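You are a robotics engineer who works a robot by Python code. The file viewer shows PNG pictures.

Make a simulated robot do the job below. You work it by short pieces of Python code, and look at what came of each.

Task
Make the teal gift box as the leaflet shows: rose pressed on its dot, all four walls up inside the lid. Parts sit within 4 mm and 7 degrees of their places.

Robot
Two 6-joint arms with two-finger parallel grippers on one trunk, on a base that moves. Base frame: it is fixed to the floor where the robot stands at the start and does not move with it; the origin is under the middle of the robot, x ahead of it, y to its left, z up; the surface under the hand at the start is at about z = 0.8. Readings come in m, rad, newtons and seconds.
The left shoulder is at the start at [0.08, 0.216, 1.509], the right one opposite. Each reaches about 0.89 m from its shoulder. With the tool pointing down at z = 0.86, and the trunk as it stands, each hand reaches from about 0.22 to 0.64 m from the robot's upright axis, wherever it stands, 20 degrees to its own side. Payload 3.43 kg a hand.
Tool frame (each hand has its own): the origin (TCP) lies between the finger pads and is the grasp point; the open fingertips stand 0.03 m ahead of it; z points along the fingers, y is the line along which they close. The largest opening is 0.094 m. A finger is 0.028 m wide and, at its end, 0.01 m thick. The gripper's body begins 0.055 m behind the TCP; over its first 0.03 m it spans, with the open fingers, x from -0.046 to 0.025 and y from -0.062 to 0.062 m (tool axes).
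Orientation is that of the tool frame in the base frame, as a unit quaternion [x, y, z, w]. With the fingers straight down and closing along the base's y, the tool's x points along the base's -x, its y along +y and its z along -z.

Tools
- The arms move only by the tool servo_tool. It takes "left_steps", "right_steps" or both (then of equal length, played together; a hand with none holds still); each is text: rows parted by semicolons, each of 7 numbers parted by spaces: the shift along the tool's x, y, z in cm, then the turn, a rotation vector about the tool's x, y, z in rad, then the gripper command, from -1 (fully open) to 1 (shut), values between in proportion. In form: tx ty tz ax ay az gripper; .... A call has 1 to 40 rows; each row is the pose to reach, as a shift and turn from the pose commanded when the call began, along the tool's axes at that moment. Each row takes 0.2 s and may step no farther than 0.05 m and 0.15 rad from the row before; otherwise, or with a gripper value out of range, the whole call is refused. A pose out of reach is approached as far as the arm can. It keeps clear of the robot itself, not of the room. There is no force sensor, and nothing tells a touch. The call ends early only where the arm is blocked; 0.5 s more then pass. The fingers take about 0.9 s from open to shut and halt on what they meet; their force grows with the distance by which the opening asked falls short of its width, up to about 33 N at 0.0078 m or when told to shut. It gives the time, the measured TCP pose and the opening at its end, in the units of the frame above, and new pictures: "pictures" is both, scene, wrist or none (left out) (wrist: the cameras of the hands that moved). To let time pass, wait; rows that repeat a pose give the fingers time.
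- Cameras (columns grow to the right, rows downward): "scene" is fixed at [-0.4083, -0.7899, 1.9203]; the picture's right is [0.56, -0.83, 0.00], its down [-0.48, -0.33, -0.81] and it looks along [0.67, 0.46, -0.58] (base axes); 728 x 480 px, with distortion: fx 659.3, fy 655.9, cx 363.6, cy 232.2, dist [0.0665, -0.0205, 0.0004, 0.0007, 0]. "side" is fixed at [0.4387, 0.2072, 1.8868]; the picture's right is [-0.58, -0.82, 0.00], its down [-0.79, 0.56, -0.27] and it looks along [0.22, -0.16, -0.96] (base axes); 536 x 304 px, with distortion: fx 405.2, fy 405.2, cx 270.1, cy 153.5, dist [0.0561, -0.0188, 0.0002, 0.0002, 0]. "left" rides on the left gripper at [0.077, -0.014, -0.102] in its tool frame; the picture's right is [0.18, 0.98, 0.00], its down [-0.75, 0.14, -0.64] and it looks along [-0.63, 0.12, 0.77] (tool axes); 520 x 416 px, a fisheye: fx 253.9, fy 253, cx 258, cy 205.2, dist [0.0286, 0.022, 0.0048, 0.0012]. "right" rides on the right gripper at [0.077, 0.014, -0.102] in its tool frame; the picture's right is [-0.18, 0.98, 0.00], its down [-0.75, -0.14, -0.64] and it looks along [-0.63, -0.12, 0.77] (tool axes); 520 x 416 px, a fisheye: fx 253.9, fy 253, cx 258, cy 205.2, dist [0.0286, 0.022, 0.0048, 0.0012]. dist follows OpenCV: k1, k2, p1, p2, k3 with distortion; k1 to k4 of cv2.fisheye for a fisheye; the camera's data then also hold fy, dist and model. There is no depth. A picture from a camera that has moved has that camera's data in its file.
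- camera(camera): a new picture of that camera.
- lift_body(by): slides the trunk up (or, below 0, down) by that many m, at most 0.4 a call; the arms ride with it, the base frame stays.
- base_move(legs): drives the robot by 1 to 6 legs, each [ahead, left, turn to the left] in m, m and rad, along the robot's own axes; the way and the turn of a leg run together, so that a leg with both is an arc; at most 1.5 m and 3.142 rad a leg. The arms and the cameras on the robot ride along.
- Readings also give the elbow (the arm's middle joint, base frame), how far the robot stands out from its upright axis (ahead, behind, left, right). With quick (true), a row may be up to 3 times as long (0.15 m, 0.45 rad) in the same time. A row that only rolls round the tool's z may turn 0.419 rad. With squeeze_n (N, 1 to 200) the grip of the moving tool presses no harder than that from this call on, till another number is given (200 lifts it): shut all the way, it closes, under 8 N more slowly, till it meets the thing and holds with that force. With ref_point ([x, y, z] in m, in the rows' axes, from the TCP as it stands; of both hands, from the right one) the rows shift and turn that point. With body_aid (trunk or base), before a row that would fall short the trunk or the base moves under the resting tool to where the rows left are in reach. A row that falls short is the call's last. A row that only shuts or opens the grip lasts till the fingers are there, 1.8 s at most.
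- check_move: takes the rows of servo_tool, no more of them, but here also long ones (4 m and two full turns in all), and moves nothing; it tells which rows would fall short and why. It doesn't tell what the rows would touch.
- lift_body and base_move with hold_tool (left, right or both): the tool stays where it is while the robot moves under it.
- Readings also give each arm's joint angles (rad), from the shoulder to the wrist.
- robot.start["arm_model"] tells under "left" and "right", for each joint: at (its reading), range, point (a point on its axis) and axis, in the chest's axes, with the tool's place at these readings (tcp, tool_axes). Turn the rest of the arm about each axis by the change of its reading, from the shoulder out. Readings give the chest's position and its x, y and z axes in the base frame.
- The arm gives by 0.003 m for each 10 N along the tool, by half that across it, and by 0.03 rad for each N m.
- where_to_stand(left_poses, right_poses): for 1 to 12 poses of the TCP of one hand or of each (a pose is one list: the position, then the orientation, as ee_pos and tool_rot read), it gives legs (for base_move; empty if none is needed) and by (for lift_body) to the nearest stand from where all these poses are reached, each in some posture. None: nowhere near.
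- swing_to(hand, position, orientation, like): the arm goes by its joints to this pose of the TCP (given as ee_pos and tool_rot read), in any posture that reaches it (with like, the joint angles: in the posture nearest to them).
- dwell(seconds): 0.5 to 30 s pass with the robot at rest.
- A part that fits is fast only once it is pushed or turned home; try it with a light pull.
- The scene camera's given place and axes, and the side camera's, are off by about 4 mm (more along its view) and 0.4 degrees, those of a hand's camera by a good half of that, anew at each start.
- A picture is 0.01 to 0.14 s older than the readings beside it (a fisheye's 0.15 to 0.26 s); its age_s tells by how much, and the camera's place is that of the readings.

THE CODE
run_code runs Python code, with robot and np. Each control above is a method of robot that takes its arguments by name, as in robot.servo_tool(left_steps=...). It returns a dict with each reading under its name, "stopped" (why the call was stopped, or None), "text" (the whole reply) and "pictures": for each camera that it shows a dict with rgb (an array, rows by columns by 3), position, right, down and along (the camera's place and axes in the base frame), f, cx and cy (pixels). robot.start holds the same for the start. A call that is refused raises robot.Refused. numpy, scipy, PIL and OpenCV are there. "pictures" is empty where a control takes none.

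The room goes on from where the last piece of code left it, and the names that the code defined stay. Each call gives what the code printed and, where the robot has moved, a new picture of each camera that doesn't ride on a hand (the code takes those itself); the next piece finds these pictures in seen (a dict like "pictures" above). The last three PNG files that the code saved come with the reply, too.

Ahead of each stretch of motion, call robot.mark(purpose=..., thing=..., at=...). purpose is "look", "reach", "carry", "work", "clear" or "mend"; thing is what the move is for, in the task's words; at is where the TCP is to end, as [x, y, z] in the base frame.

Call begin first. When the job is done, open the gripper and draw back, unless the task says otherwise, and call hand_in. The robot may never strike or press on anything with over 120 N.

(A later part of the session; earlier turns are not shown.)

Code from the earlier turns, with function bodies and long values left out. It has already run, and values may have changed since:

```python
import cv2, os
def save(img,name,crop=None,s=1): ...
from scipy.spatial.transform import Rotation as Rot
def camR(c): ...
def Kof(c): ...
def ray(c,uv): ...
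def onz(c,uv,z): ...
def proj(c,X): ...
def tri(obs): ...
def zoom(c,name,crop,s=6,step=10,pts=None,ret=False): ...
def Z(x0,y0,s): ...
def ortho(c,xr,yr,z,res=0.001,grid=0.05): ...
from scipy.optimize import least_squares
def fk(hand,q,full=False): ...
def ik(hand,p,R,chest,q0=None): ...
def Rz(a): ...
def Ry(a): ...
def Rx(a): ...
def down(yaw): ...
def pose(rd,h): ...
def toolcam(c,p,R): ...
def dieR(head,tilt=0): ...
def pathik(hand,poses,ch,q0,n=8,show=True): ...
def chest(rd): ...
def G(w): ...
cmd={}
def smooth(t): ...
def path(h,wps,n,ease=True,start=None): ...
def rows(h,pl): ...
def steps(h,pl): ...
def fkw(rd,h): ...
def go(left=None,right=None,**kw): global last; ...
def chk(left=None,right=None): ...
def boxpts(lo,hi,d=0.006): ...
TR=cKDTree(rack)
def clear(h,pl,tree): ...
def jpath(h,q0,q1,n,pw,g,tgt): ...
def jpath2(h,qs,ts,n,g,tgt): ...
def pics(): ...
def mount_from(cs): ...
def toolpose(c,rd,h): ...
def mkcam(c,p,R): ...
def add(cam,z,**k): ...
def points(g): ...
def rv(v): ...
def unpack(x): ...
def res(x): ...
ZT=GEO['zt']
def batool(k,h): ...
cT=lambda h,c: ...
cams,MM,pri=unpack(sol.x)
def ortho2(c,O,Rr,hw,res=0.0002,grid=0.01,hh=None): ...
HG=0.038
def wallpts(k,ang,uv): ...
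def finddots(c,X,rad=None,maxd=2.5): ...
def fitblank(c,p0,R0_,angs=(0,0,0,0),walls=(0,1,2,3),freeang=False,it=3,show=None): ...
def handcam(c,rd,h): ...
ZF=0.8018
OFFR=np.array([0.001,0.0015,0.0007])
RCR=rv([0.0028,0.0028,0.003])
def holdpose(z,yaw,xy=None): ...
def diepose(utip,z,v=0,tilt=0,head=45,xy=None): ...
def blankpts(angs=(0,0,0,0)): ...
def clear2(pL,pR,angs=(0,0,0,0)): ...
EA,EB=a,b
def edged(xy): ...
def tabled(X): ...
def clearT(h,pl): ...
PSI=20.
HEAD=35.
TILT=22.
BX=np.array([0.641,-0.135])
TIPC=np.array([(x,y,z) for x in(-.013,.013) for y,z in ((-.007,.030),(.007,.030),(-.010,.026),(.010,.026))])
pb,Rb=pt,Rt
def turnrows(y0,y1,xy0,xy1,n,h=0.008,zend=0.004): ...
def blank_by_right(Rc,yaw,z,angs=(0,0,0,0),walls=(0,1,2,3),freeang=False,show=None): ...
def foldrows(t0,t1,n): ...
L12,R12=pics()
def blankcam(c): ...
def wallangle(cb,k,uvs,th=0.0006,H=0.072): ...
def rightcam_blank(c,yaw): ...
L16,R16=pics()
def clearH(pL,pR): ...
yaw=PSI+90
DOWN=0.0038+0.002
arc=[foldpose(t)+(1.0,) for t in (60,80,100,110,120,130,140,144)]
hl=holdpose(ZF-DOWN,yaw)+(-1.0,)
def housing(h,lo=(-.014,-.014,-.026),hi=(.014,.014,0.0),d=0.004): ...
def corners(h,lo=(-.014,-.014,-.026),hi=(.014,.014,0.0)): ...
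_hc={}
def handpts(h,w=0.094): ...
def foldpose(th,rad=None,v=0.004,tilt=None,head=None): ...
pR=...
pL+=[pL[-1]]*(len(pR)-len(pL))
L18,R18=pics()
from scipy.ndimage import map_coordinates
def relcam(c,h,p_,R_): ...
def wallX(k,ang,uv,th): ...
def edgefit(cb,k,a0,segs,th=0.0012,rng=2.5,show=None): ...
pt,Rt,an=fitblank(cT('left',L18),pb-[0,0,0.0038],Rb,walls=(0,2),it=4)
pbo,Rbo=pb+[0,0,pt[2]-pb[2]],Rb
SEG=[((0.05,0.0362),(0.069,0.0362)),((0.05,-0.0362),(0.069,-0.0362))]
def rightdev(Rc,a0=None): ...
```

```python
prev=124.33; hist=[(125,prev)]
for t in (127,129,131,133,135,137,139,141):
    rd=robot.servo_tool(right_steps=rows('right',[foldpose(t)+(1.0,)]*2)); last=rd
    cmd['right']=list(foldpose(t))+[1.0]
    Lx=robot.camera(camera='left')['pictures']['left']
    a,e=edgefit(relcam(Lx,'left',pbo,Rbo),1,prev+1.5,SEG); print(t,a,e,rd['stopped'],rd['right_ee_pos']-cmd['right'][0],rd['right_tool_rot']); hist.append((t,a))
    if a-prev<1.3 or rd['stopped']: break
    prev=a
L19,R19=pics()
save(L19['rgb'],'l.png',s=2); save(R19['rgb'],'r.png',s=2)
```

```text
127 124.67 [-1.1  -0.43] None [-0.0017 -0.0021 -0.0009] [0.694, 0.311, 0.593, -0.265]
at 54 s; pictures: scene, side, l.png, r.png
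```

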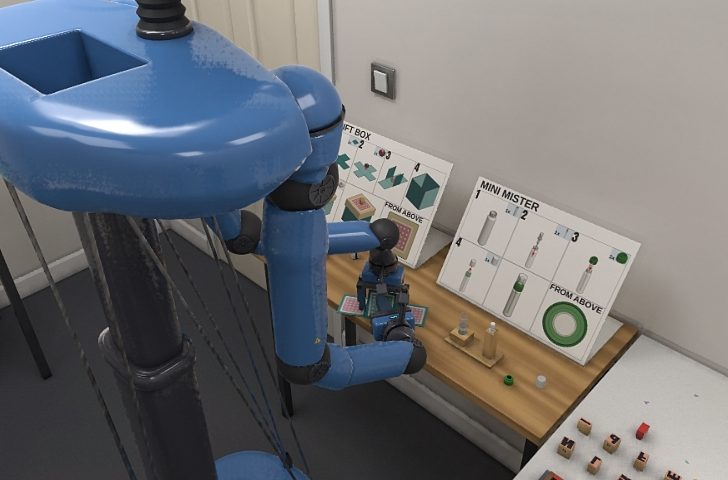

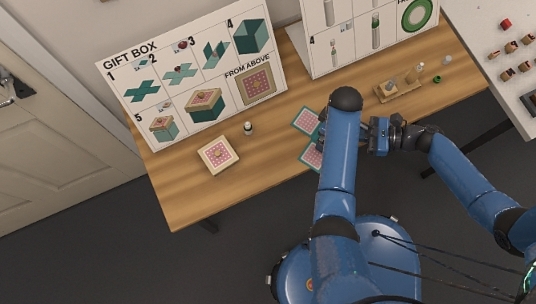

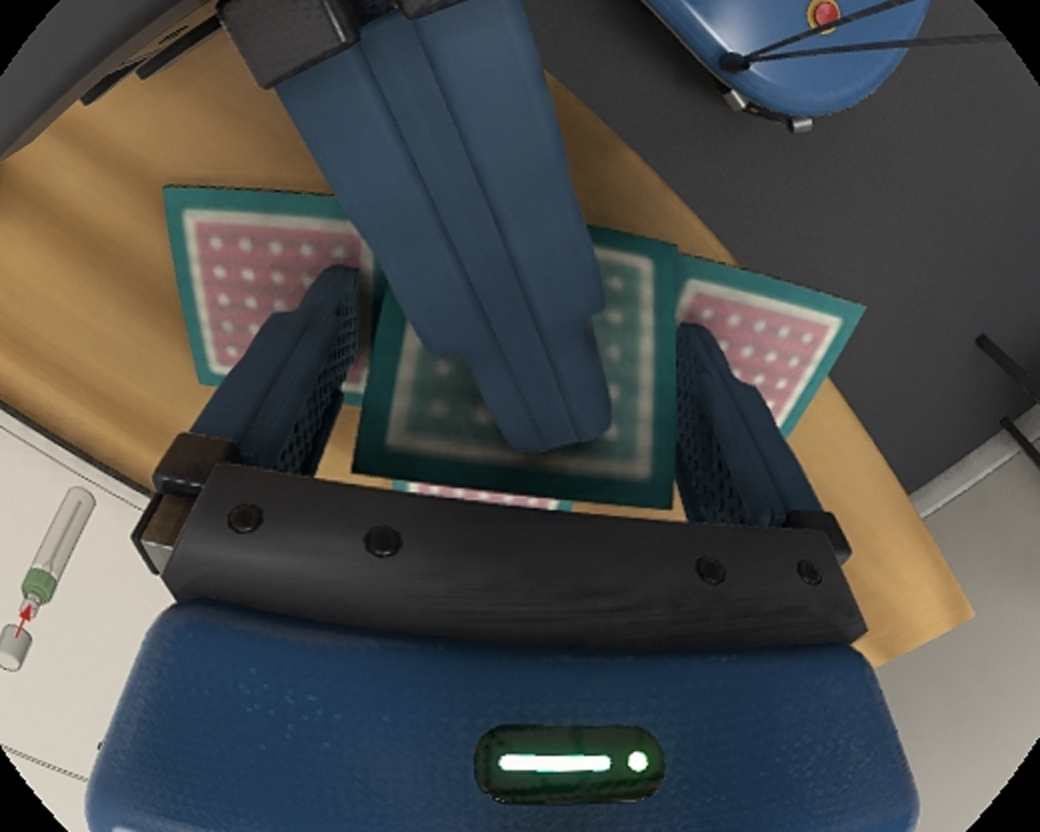

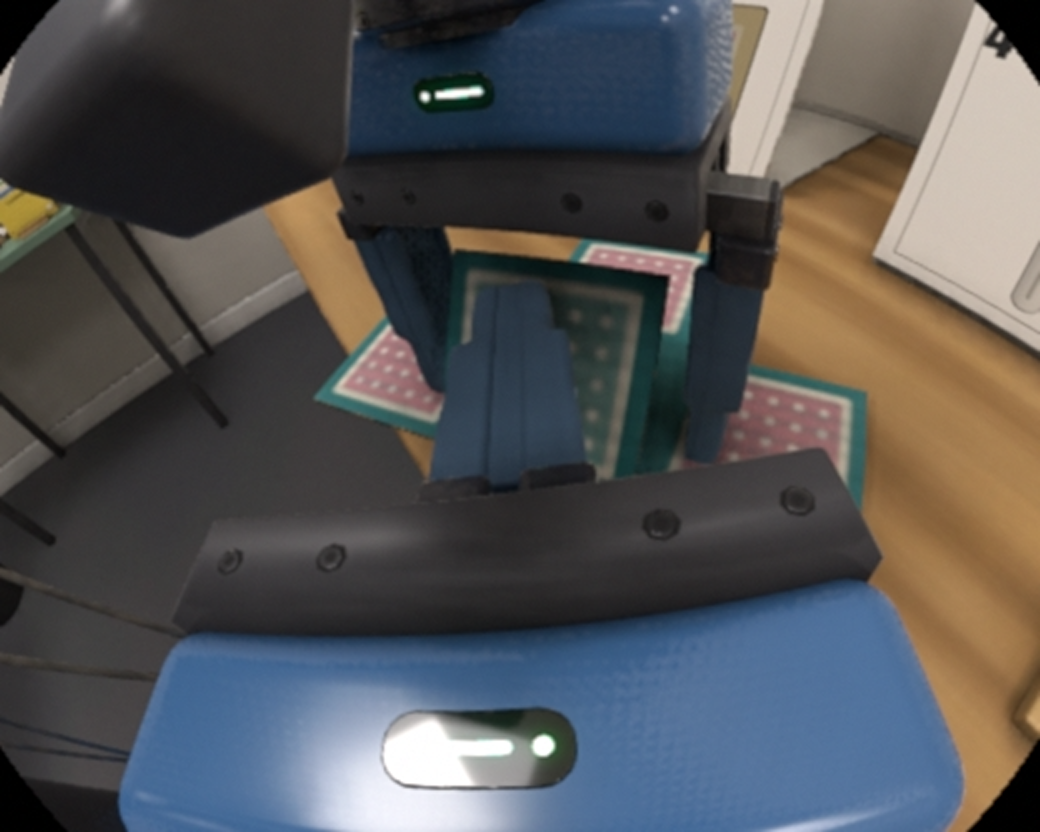

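```python
q=robot.dwell(seconds=0.5)
L20,R20=pics()
def track(A,B,pt,r=7,s=6):
    a=cv2.cvtColor(A['rgb'],cv2.COLOR_RGB2GRAY).astype(np.float32); b=cv2.cvtColor(B['rgb'],cv2.COLOR_RGB2GRAY).astype(np.float32)
    x,y=int(round(pt[0])),int(round(pt[1])); m=cv2.matchTemplate(b[y-r-s:y+r+s+1,x-r-s:x+r+s+1],a[y-r:y+r+1,x-r:x+r+1],cv2.TM_CCOEFF_NORMED)
    m=cv2.resize(m,None,fx=10,fy=10,interpolation=cv2.INTER_CUBIC); iy,ix=np.unravel_index(m.argmax(),m.shape)
    return np.round([(ix+.5)/10-.5-s,(iy+.5)/10-.5-s],2)
for nm,Lx in (('L19',L19),('L20',L20)):
    print(nm,'wall white corners',track(L18,Lx,(195,220)),track(L18,Lx,(323,236)),'wall corner',track(L18,Lx,(176,232),4),'carriage',track(L18,Lx,(131,39),7,12),'flat',track(L18,Lx,(108,121)),track(L18,Lx,(420,160)))
    print(edgefit(relcam(Lx,'left',pbo,Rbo),1,125,SEG))
for nm,Rx_ in (('R19',R19),('R20',R20)):
    print(nm,'flat dot',track(R18,Rx_,(411,205)),'led',track(R18,Rx_,(227,45)),'wall corner',track(R18,Rx_,(331,138),5))
cA=rightdev(R20); p,R=foldpose(125); p=p-OFFR; R=RCR.T@R; c125=mkcam(R18,p+R@MM['right'][0],R@MM['right'][1])
X=onz(c125,[(411,205)],ZF); print('expected flat dot shift',proj(cA,X)-[411,205])
for a in (125,127): print(a,proj(relcam(L18,'left',pbo,Rbo),wallX(1,a,[(0.065,0.029),(0.065,-0.029)],0.0012)))
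```

```text
L19 wall white corners [0.25 0.75] [-0.75  0.35] wall corner [0.45 0.55] carriage [1.05 4.45] flat [0.15 0.15] [0.05 0.05]
(np.float64(124.66), array([-1.11, -0.45]))
L20 wall white corners [0.45 1.35] [-1.55  0.45] wall corner [0.75 0.75] carriage [-2.05  7.55] flat [0.15 0.05] [0.05 0.05]
(np.float64(125.95), array([-0.85, -0.49]))
R19 flat dot [-0.25  0.65] led [0.75 0.65] wall corner [0.35 0.95]
R20 flat dot [-0.65  1.55] led [-2.45  1.65] wall corner [-0.65  1.65]
expected flat dot shift [[0.0069 1.1601]]
125 [[192.8276 222.4605]
 [322.6277 238.3169]]
127 [[193.3389 223.4093]
 [320.7233 238.9332]]
at 54 s; pictures: scene, side
```

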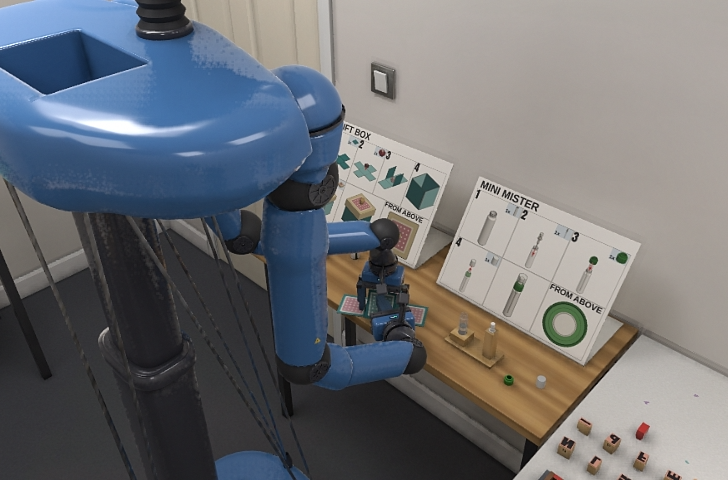

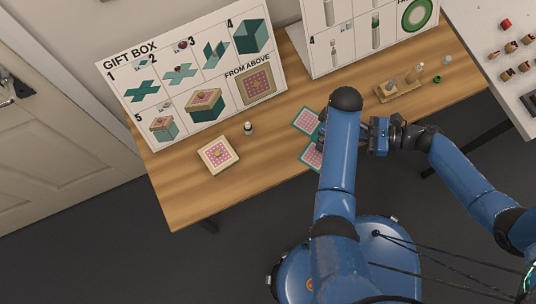

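```python
def wallang_track(Lref,aref,Lx,k=1,a0=None):
    cb=relcam(Lx,'left',pbo,Rbo); UV=[(0.064,0.028),(0.064,-0.028)]
    P0=proj(cb,wallX(k,aref,UV,0.0012)); D=np.array([track(Lref,Lx,p_,7,6) for p_ in P0])
    s=least_squares(lambda x:(proj(cb,wallX(k,x[0],UV,0.0012))-P0-D).ravel(),[aref+1]); return round(s.x[0],2)
print(wallang_track(L18,124.3,L20))
prev=wallang_track(L18,124.3,L20); Lp=L20
for t in (129,131,133,135,137,139,141):
    rd=robot.servo_tool(right_steps=rows('right',[foldpose(t)+(1.0,)]*4)); last=rd
    cmd['right']=list(foldpose(t))+[1.0]
    Lx=robot.camera(camera='left')['pictures']['left']
    a=wallang_track(Lp,prev,Lx); print(t,a,edgefit(relcam(Lx,'left',pbo,Rbo),1,a,SEG),rd['stopped'],track(L18,Lx,(108,121)))
    if a-prev<1.1 or rd['stopped']: break
    prev=a; Lp=Lx
L21,R21=pics()
save(L21['rgb'],'l.png',s=2); save(R21['rgb'],'r.png',s=2)
```

```text
126.11
129 128.97 (np.float64(128.68), array([-0.78, -0.57])) None [0.15 0.15]
131 130.97 (np.float64(130.56), array([-0.79, -0.37])) None [0.15 0.15]
133 132.89 (np.float64(131.98), array([-0.7 , -0.54])) None [0.15 0.15]
135 134.6 (np.float64(133.94), array([-0.64, -0.63])) None [0.15 0.05]
137 136.48 (np.float64(135.69), array([-0.66, -0.21])) None [0.15 0.15]
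139 136.96 (np.float64(135.97), array([-0.63, -0.19])) None [0.15 0.15]
at 60 s; pictures: scene, side, l.png, r.png
```

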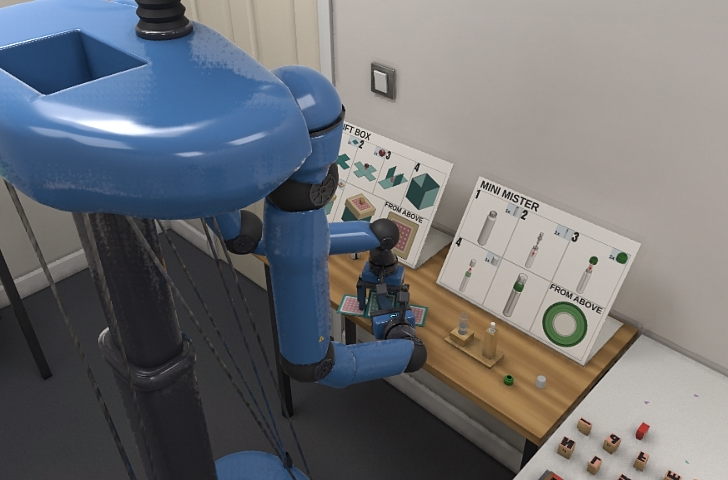

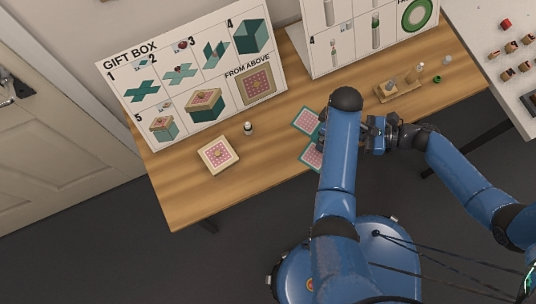

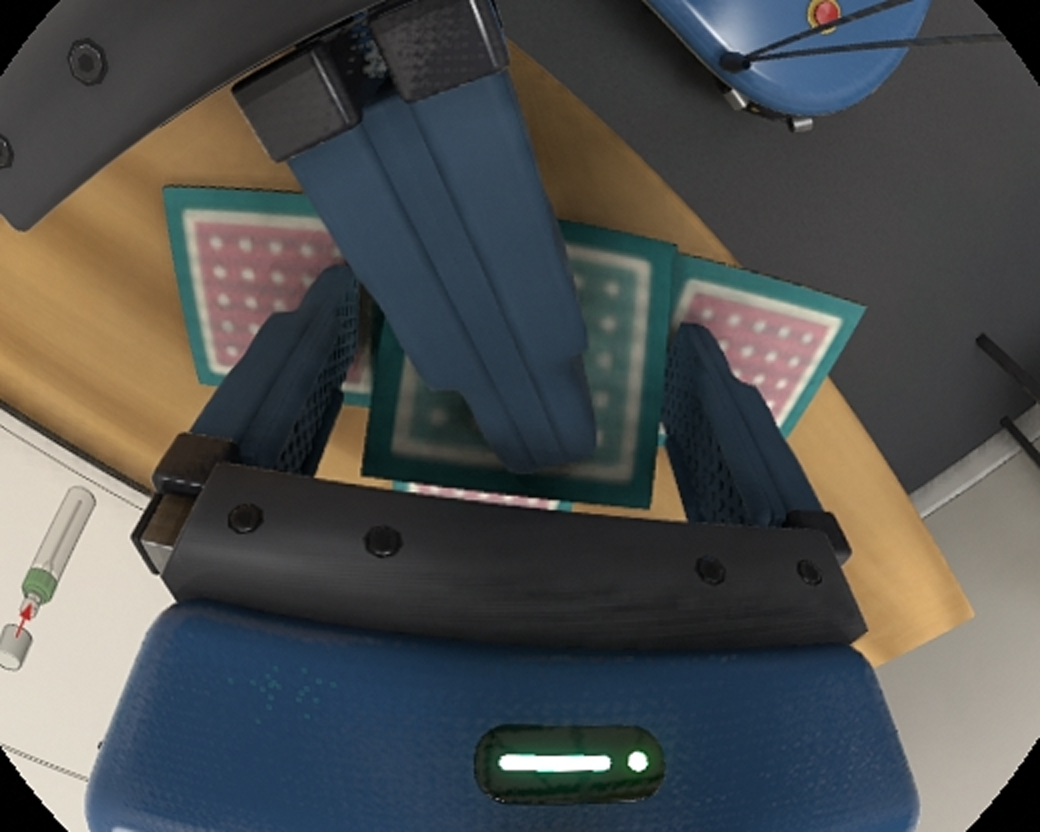

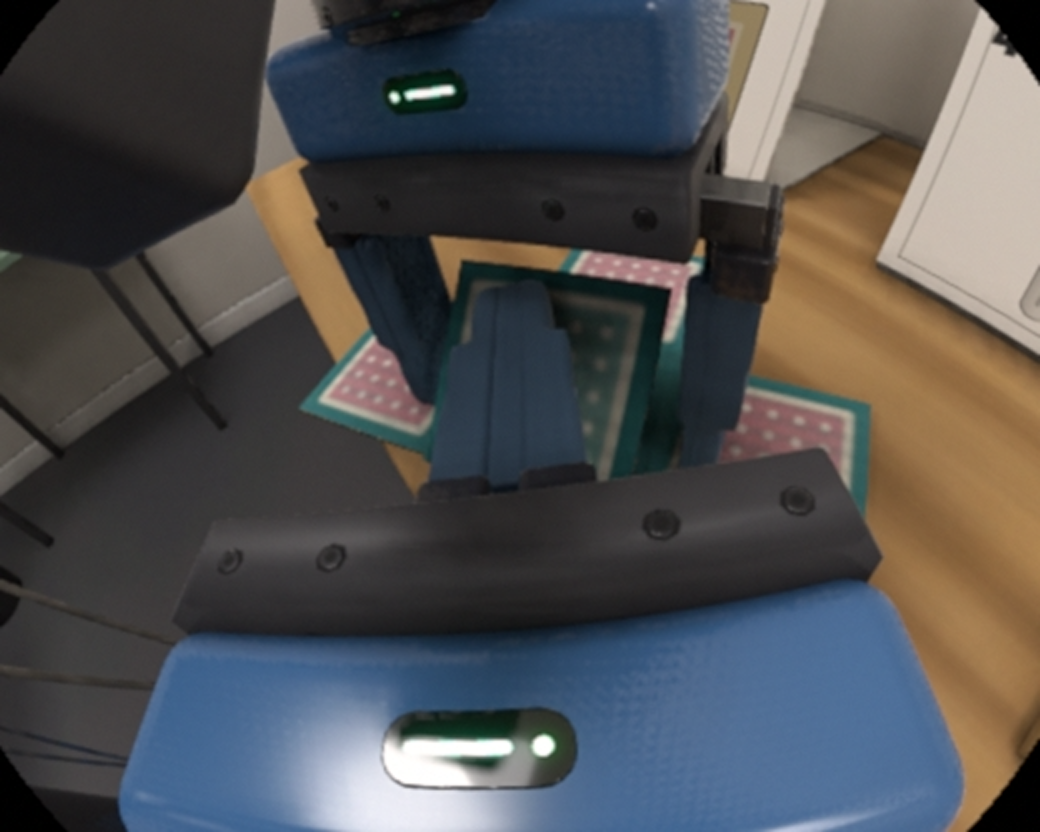

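```python
pR=foldrows(139,-14,15); pR+=[pR[-1]]
print(steps('right',pR),clearT('right',pR).min())
robot.mark(purpose='clear',thing='first wall',at=list(pR[-1][0]))
rd22=go(right=pR)
L22,R22=pics()
save(L22['rgb'],'l.png',s=2); save(R22['rgb'],'r.png',s=2)
```

```text
(np.float64(0.013629117512794985), 0.07455761314173588) 0.01482444702545853
t 63.2 stopped None
right cmd [ 0.5262 -0.1804  0.7836] read [ 0.5246 -0.1811  0.7832] rot err [-0.0021 -0.0028 -0.0005] w 0.0
at 63 s; pictures: scene, side, l.png, r.png
```

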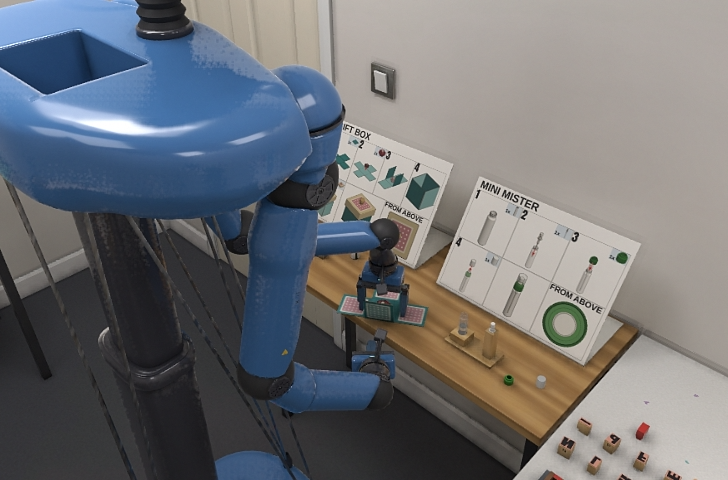

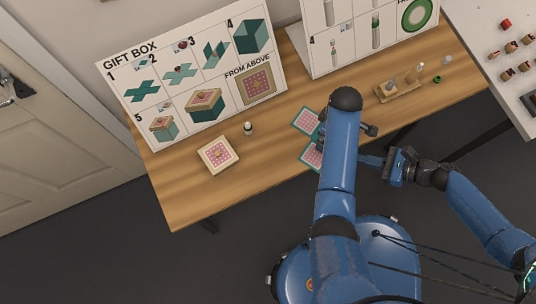

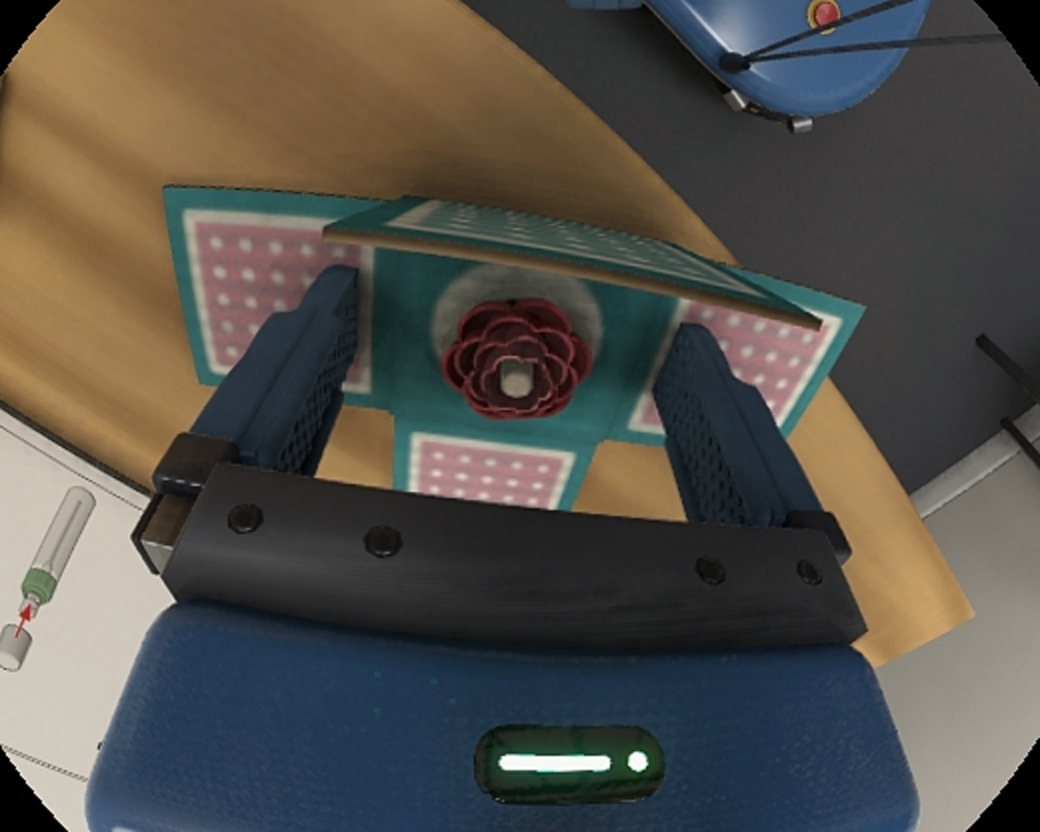

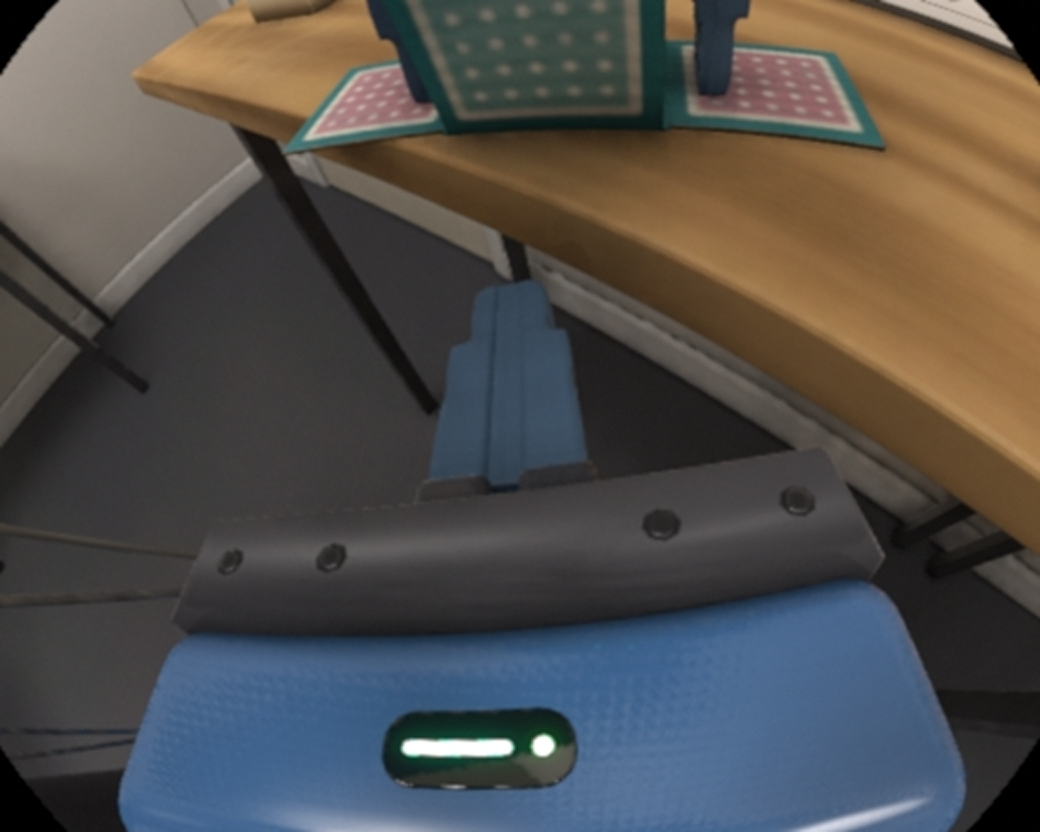

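```python
cb=relcam(L22,'left',pbo,Rbo)
print(wallangle(cb,1,[(1,(161.3,115.7)),(-1,(410.5,162.0))]))
print('pearl',onz(cb,[(258.2,191.0)],0.0247))
zoom(L22,'a.png',(150,85,430,230),4)
```

```text
(np.float64(77.4), array([-2.6, -0.1, -0.1, -0.1]))
pearl [[-0.0005  0.0013  0.0247]]
at 63 s; pictures: a.png
```

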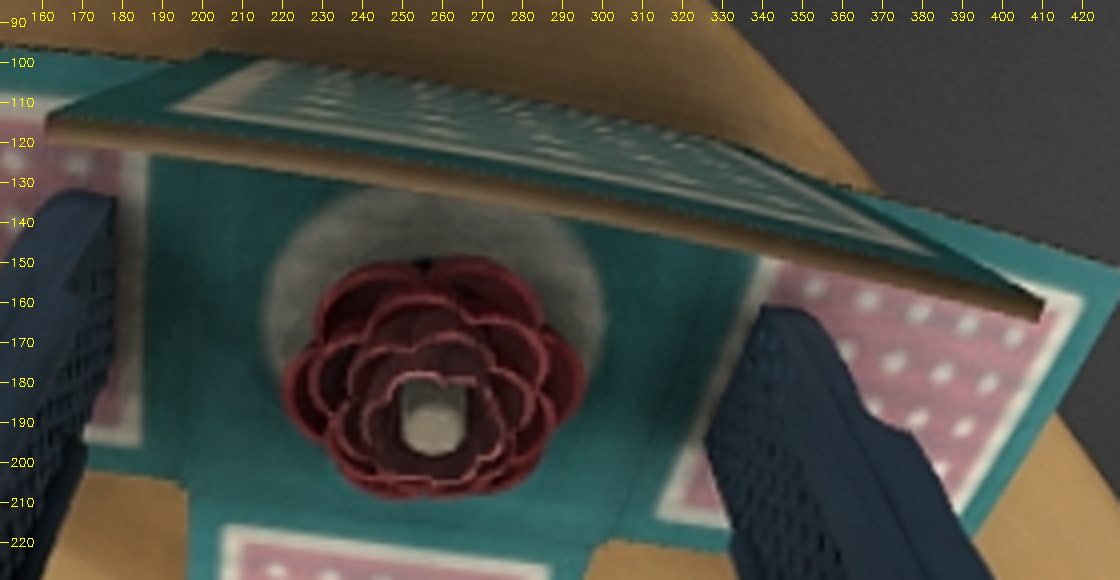

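```python
zreg=ZF-0.0028
pL=[holdpose(ZF-0.004,yaw)+(-1.0,),holdpose(zreg,yaw)+(-0.9,),holdpose(zreg,yaw)+(1.0,)]
robot.mark(purpose='reach',thing='rose, to turn the blank',at=list(pL[-1][0]))
rd23=go(pL,squeeze_n=20)
pL=[holdpose(zreg+z,yaw)+(1.0,) for z in (0.003,0.006,0.008,0.008)]
robot.mark(purpose='carry',thing='blank, opposite wall over the table edge',at=list(holdpose(zreg,yaw-180)[0]))
rd24=go(pL)
L24,R24=pics()
pt,Rt,an=fitblank(cT('left',L24),pb-[0,0,0.0028],Rb,walls=(0,2,3),it=4); print(pt,np.degrees(Rot.from_matrix(Rb.T@Rt).as_rotvec()))
save(L24['rgb'],'l.png',s=2); save(R24['rgb'],'r.png',s=2)
```

```text
t 66.0 stopped None
left cmd [ 0.6404 -0.1367  0.833 ] read [ 0.6398 -0.1365  0.833 ] rot err [ 0.0008 -0.0003  0.0019] w 0.037
t 66.9 stopped None
left cmd [ 0.6404 -0.1367  0.841 ] read [ 0.6393 -0.1356  0.8408] rot err [ 0.0008 -0.0003  0.0019] w 0.037
dots 61 median err 0.2 angles [-0.  0. -0. -0.]
[-0.0009  0.0016  0.0311] [-0.0648  0.0765 -0.0439]
at 67 s; pictures: scene, side, l.png, r.png
```

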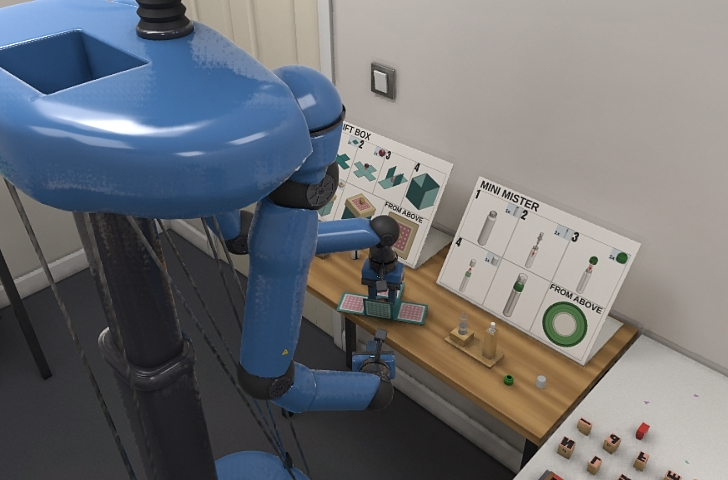

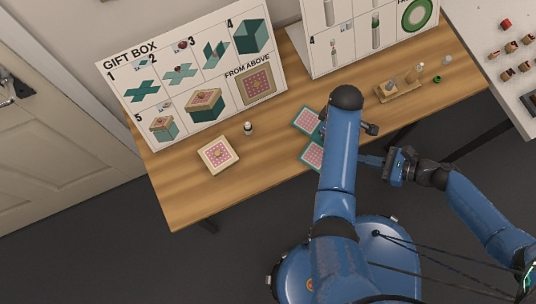

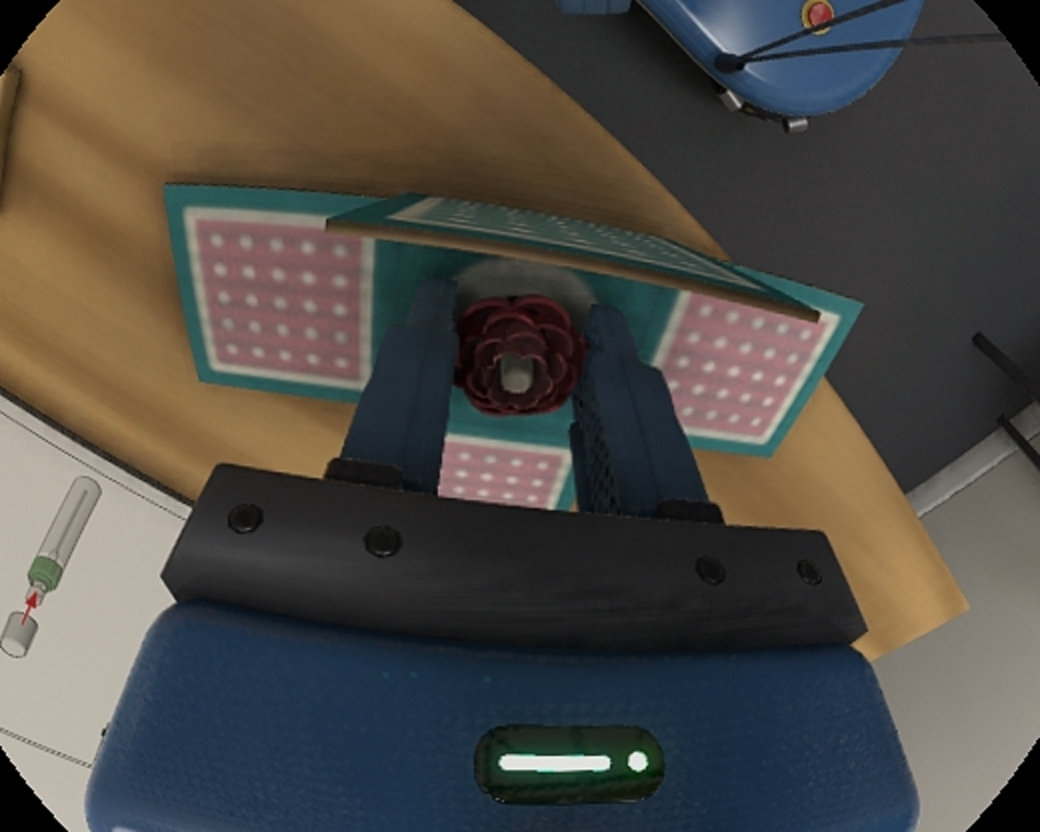

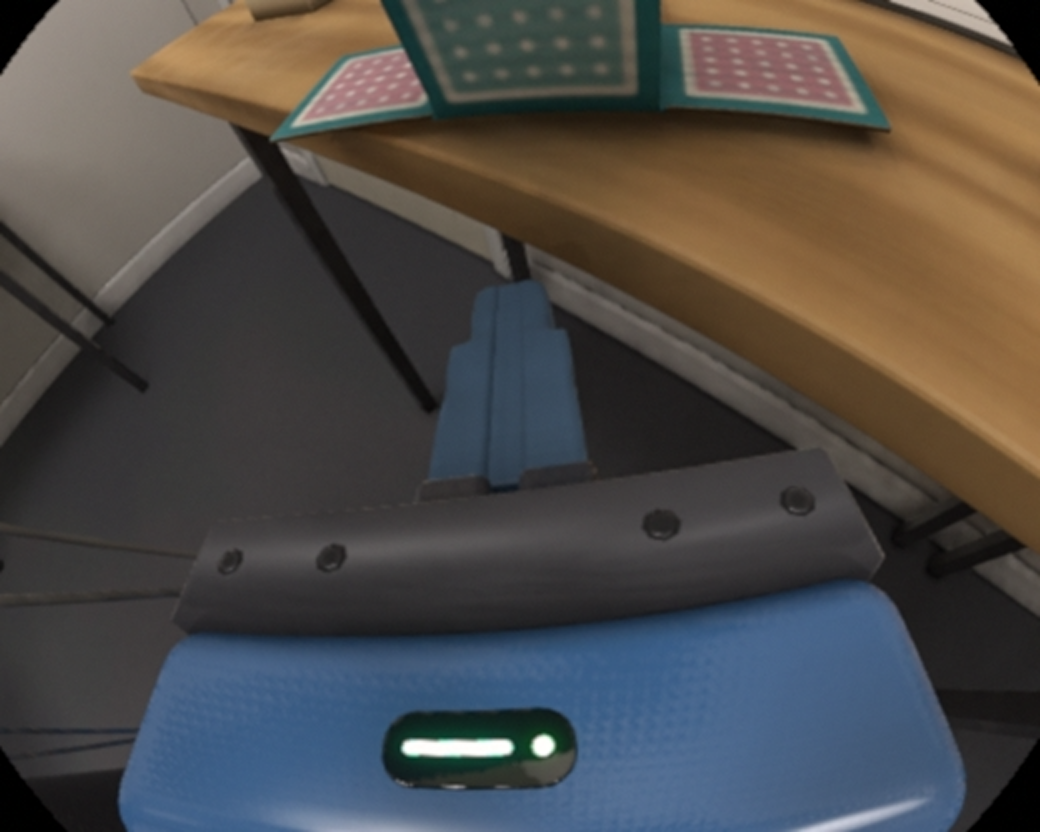

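```python
pb,Rb=pt,Rt
yaw=PSI-90
p0,Ra,_=cmd['left']
pL=[(p0,Ra@Rz(180*(0.35*t+0.65*smooth(t))),1.0) for t in np.linspace(0,1,14)[1:]]
print(np.degrees(Rot.from_matrix(pL[-1][1]@holdpose(ZF,yaw)[1].T).as_rotvec()), np.degrees(Rot.from_matrix(pL[3][1]@Ra.T).as_rotvec()))
pL+=[holdpose(ZF+0.006,yaw)+(1.0,),holdpose(ZF+0.004,yaw)+(1.0,),holdpose(ZF+0.004,yaw)+(1.0,)]
print(clear2(pL,[tuple(cmd['right'])]*len(pL),(0,78,0,0)).min(1)); chk(pL)
rd25=go(pL)
L25,R25=pics()
pt,Rt,an=fitblank(cT('left',L25),pb,Rb,walls=(0,2,3),it=4); print(pt,np.degrees(Rot.from_matrix(Rb.T@Rt).as_rotvec()))
_=blank_by_right(R25,yaw,ZF+0.004,walls=(0,3,2))
save(L25['rgb'],'l.png',s=2); save(R25['rgb'],'r.png',s=2)
```

```text
[ 0.687  -0.4112 -0.0458] [ -0.0436   0.1449 -45.7986]
[0.0112 0.0616]
L step (np.float64(0.004625511217828745), 0.31973605705174274)
every row is in reach
t 70.3 stopped None
left cmd [ 0.6416 -0.1327  0.8372] read [ 0.641  -0.1332  0.838 ] rot err [ 0.0016 -0.0013  0.005 ] w 0.037
dots 61 median err 0.18 angles [ 0. -0. -0. -0.]
[-0.0009  0.0016  0.0311] [-0.0181  0.0022  0.006 ]
dots 68 median err 0.16 angles [0. 0. 0. 0.]
blank - plan [-0.0008  0.001   0.0022] in fold axes [-0.0004  0.0012  0.0022] rot [-0.1431  0.4029  0.1588]
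at 70 s; pictures: scene, side, l.png, r.png
```

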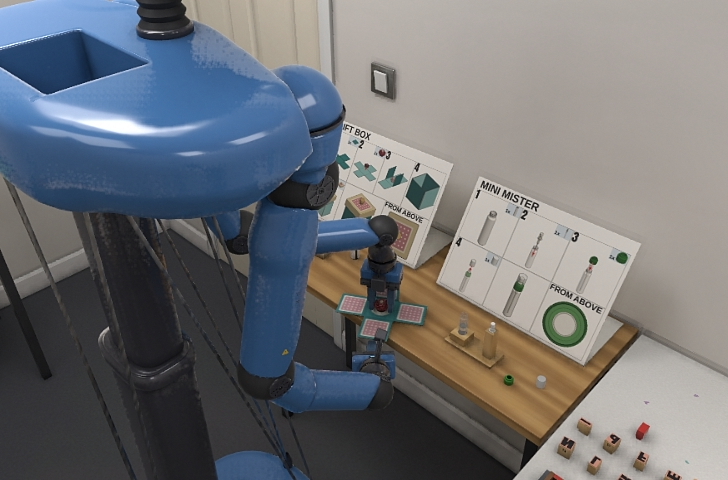

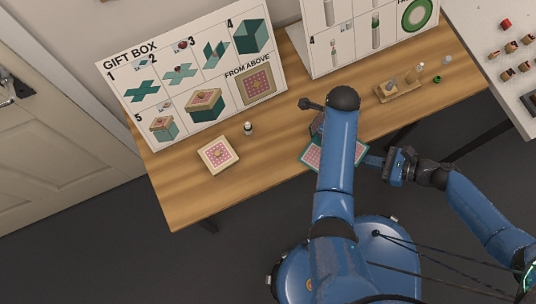

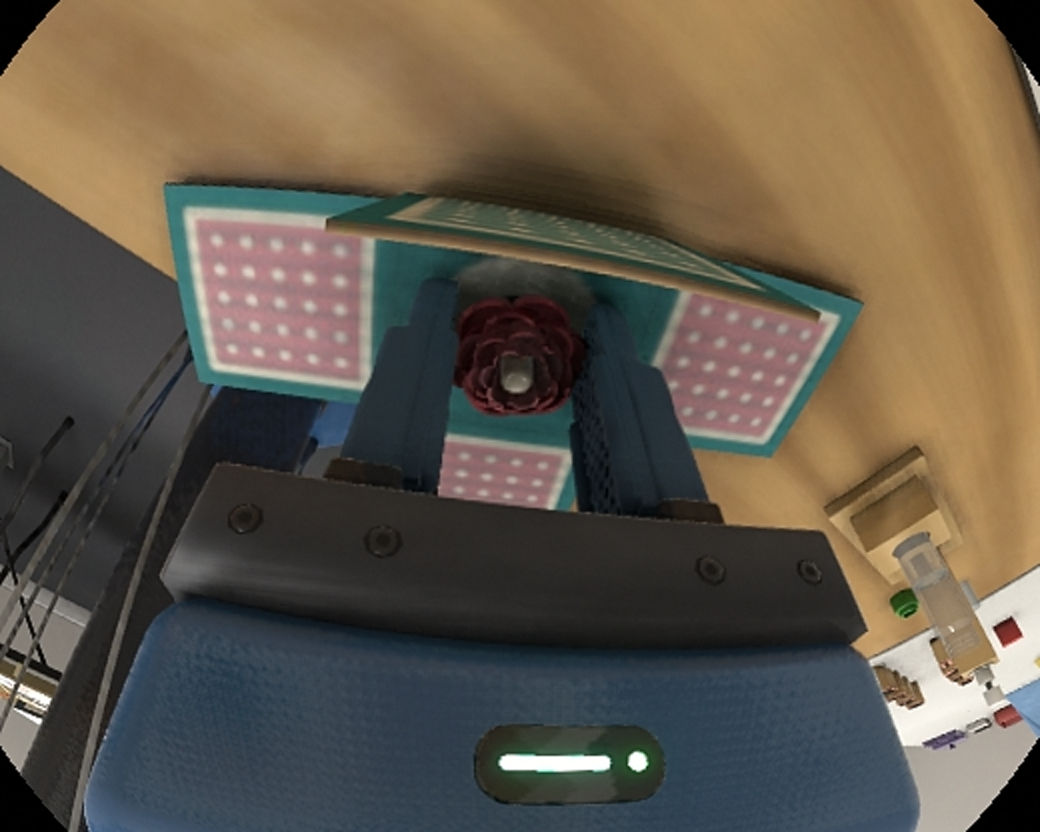

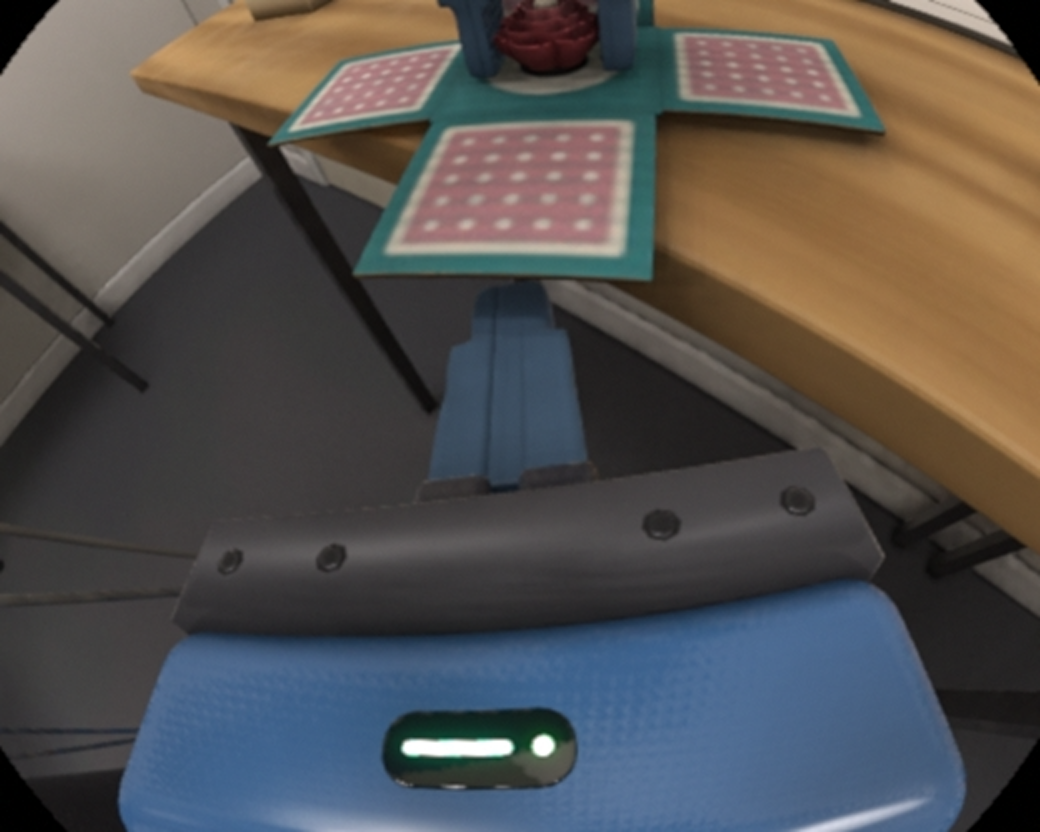

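```python
DOWN=0.0011+0.002
pL=[holdpose(ZF+0.0003,yaw)+(1.0,)]+[holdpose(ZF-z,yaw)+(-1.0,) for z in (0,0,0,0,0.001,0.002,DOWN)]
pR=[foldpose(t)+(1.0,) for t in (-14,-14,-14,-14,-14,-13,-11)]+foldrows(-11,136,18)
pR+=[pR[-1]]*5
pL+=[pL[-1]]*(len(pR)-len(pL))
print(clearH(pL,pR).min(),clearT('right',pR).min()); chk(pL,pR)
robot.mark(purpose='work',thing='fold and crease the opposite wall',at=list(pR[-1][0]))
rd26=go(pL,pR)
L26,R26=pics()
save(L26['rgb'],'l.png',s=2); save(R26['rgb'],'r.png',s=2)
```

```text
0.01832003803345167 0.01482444702545853
L step (np.float64(0.0037000000000000366), 0.0)
R step (np.float64(0.010864025901969528), 0.06037080170339376)
every row is in reach
t 77.0 stopped None
left cmd [ 0.6416 -0.1327  0.8301] read [ 0.6404 -0.1336  0.8317] rot err [ 0.0055 -0.0006  0.005 ] w 0.0938
right cmd [ 0.6136 -0.1554  0.8521] read [ 0.6103 -0.1568  0.851 ] rot err [-0.0009  0.0007 -0.0007] w 0.0
at 77 s; pictures: scene, side, l.png, r.png
```

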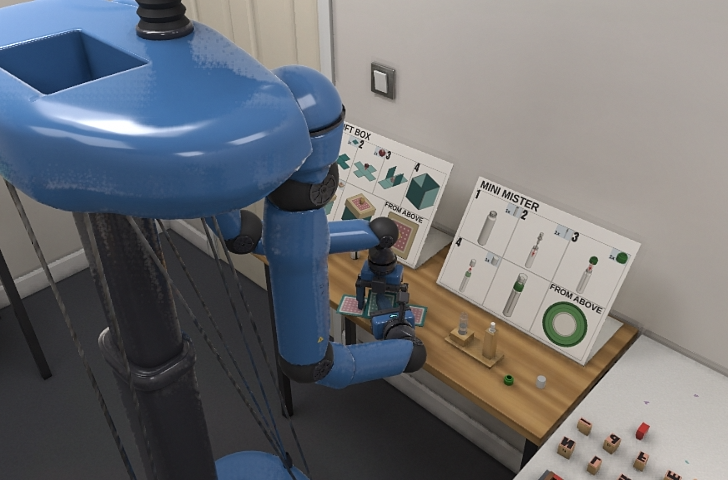

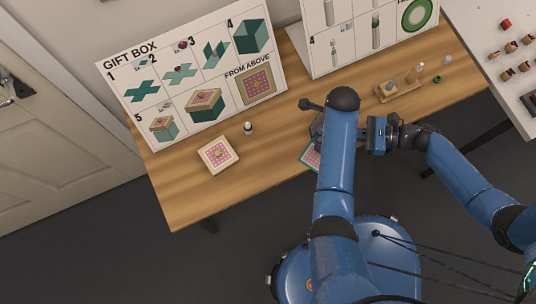

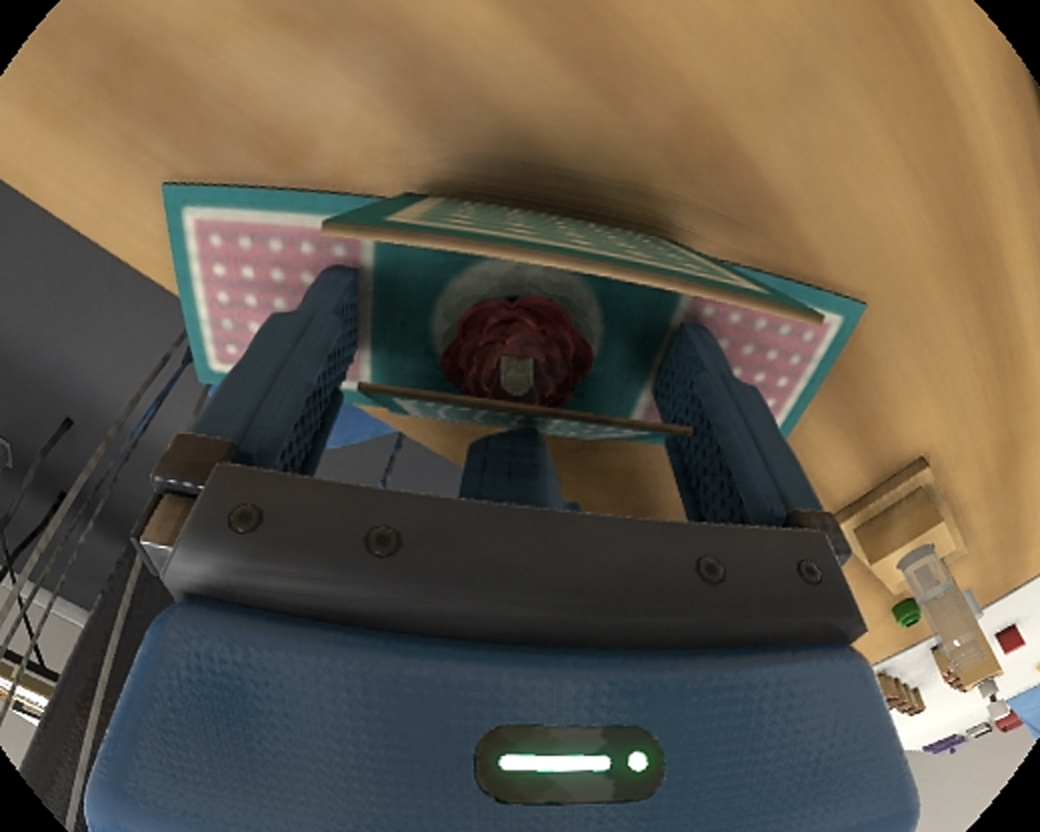

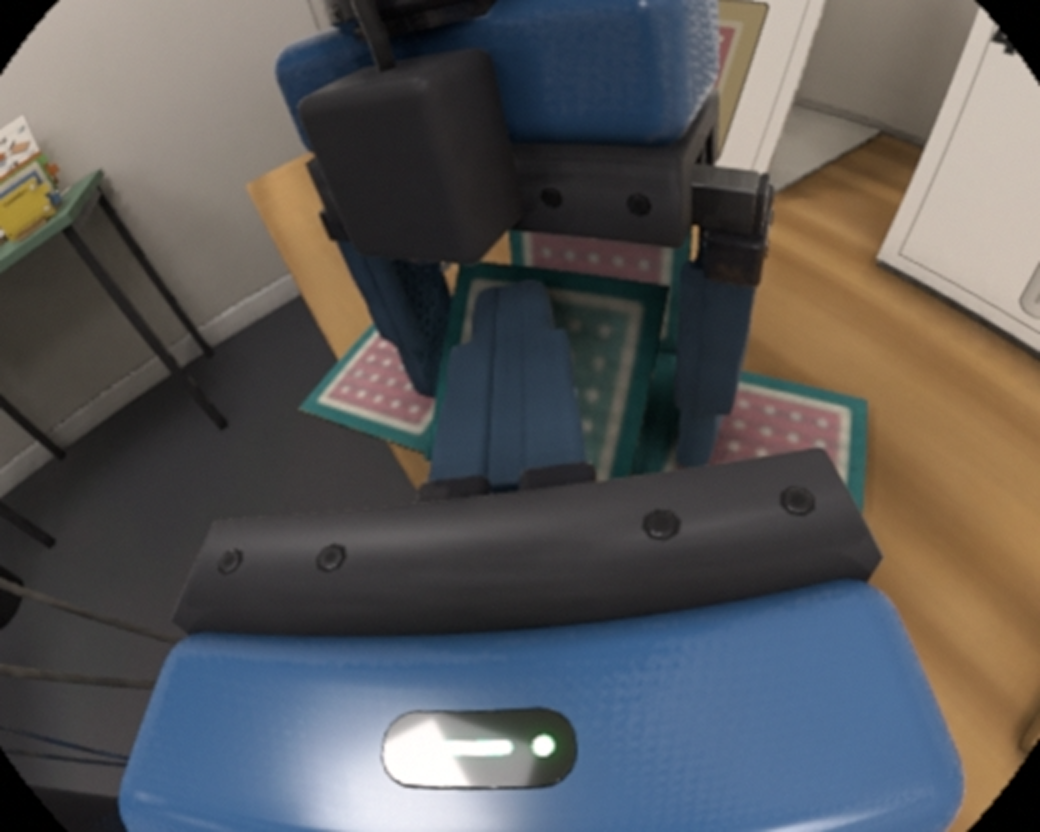

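```python
pt,Rt,an=fitblank(cT('left',L26),pb-[0,0,0.0011],Rb,walls=(0,2),it=4); print(pt)
cb=relcam(L26,'left',pt,Rb)
print('wall 3',wallangle(cb,3,[(-1,(179.3,193.2)),(1,(345.3,215.0))]),'wall 1',wallangle(cb,1,[(1,(160.5,112.7)),(-1,(411.5,159.0))]))
# the table's edge near the box, from the left camera
for nm,c,rd_,uvs in (('L22',L22,rd22,[(231,1),(290,52),(364,130),(414,188),(487,307)]),('L26',L26,rd26,[(1,91),(45,119),(88,148)])):
    X=onz(handcam(c,rd_,'left'),uvs,ZT-0.001); print(nm,X[:,1],edged(X[:,:2]))
PS2=-9.7
BX2=np.array([EA*-0.125+EB,-0.125])+0.041*np.array([np.cos(np.radians(PS2)),np.sin(np.radians(PS2))]); print(BX2,edged(BX2))
def die2(utip,h=0.036,v=0,tilt=0,head=None):
    """utip: fingertips along the box's axis; h: height of the finger axis at the palm above the floor"""
    R=dieR(PS2 if head is None else head,tilt); palm=np.r_[BX2,ZF+h]+Rz(PS2)@[utip-0.085,v,0]
    return palm+0.055*R[:,2]+OFFR,RCR@R
ch=chest(last); q=np.array(last['right_joint angles'])
test=[foldpose(100),foldpose(65),die2(-0.055,0.04,head=10),die2(-0.045,tilt=-2.5),die2(0.004,tilt=-2.5),die2(0.047,tilt=2)]
for p,R in test:
    q,e,el=ik('right',p,R,ch,q); print(p,q.round(2),round(e,4),el.round(3))
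print(clearT('right',[t+(-1,) for t in test]))
print(robot.check_move(right_steps=rows('right',[t+(1,) for t in test]))['text'])
```

```text
dots 28 median err 0.24 angles [0. 0. 0. 0.]
[-0.0004  0.0016  0.03  ]
wall 3 (np.float64(135.8), array([-1.4, -0.6,  0.5,  0.4])) wall 1 (np.float64(77.5), array([-0.8, -0.3,  0.5,  0.5]))
L22 [-0.1927 -0.1561 -0.096  -0.0312  0.3584] [-0.0021 -0.0011  0.0005 -0.0009  0.0028]
L26 [ 0.0449  0.0052 -0.0307] [0.0014 0.0022 0.0012]
[ 0.6221 -0.1319] 0.0409999981554122
[ 0.5873 -0.1627  0.8537] [ 0.1  -0.24  0.    1.32  1.68 -1.04  1.1 ] 0.0 [ 0.189 -0.23   1.068]
[ 0.5532 -0.1711  0.8496] [ 0.09 -0.39  0.    1.51  1.59 -0.86  1.21] 0.0 [ 0.136 -0.216  1.08 ]
[ 0.5392 -0.0973  0.8425] [-0.44 -0.37  0.    1.28  2.86 -0.64  0.23] 0.0584 [ 0.141 -0.269  1.078]
[ 0.5491 -0.1178  0.8409] [-0.29 -0.38  0.    1.27  2.86 -0.67  0.22] 0.1065 [ 0.137 -0.255  1.078]
[ 0.5974 -0.126   0.8409] [-0.29 -0.28  0.    1.23  2.86 -0.6   0.23] 0.0992 [ 0.171 -0.251  1.071]
[ 0.6398 -0.1333  0.8366] [-0.3  -0.21  0.    1.24  2.86 -0.42  0.28] 0.0907 [ 0.196 -0.249  1.067]
[0.0212 0.0267 0.0273 0.0271 0.0251 0.0067]
right hand would fall short: row 3, 4, 5, 6 (row 3: joint 4 at its end (1 is at the shoulder); short by 0.035 m and 0.262 rad; another posture of the arm reaches the last pose; with body_aid the robot looks for a place from which the rows are in reach)
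at 77 s; pictures: scene, side
```

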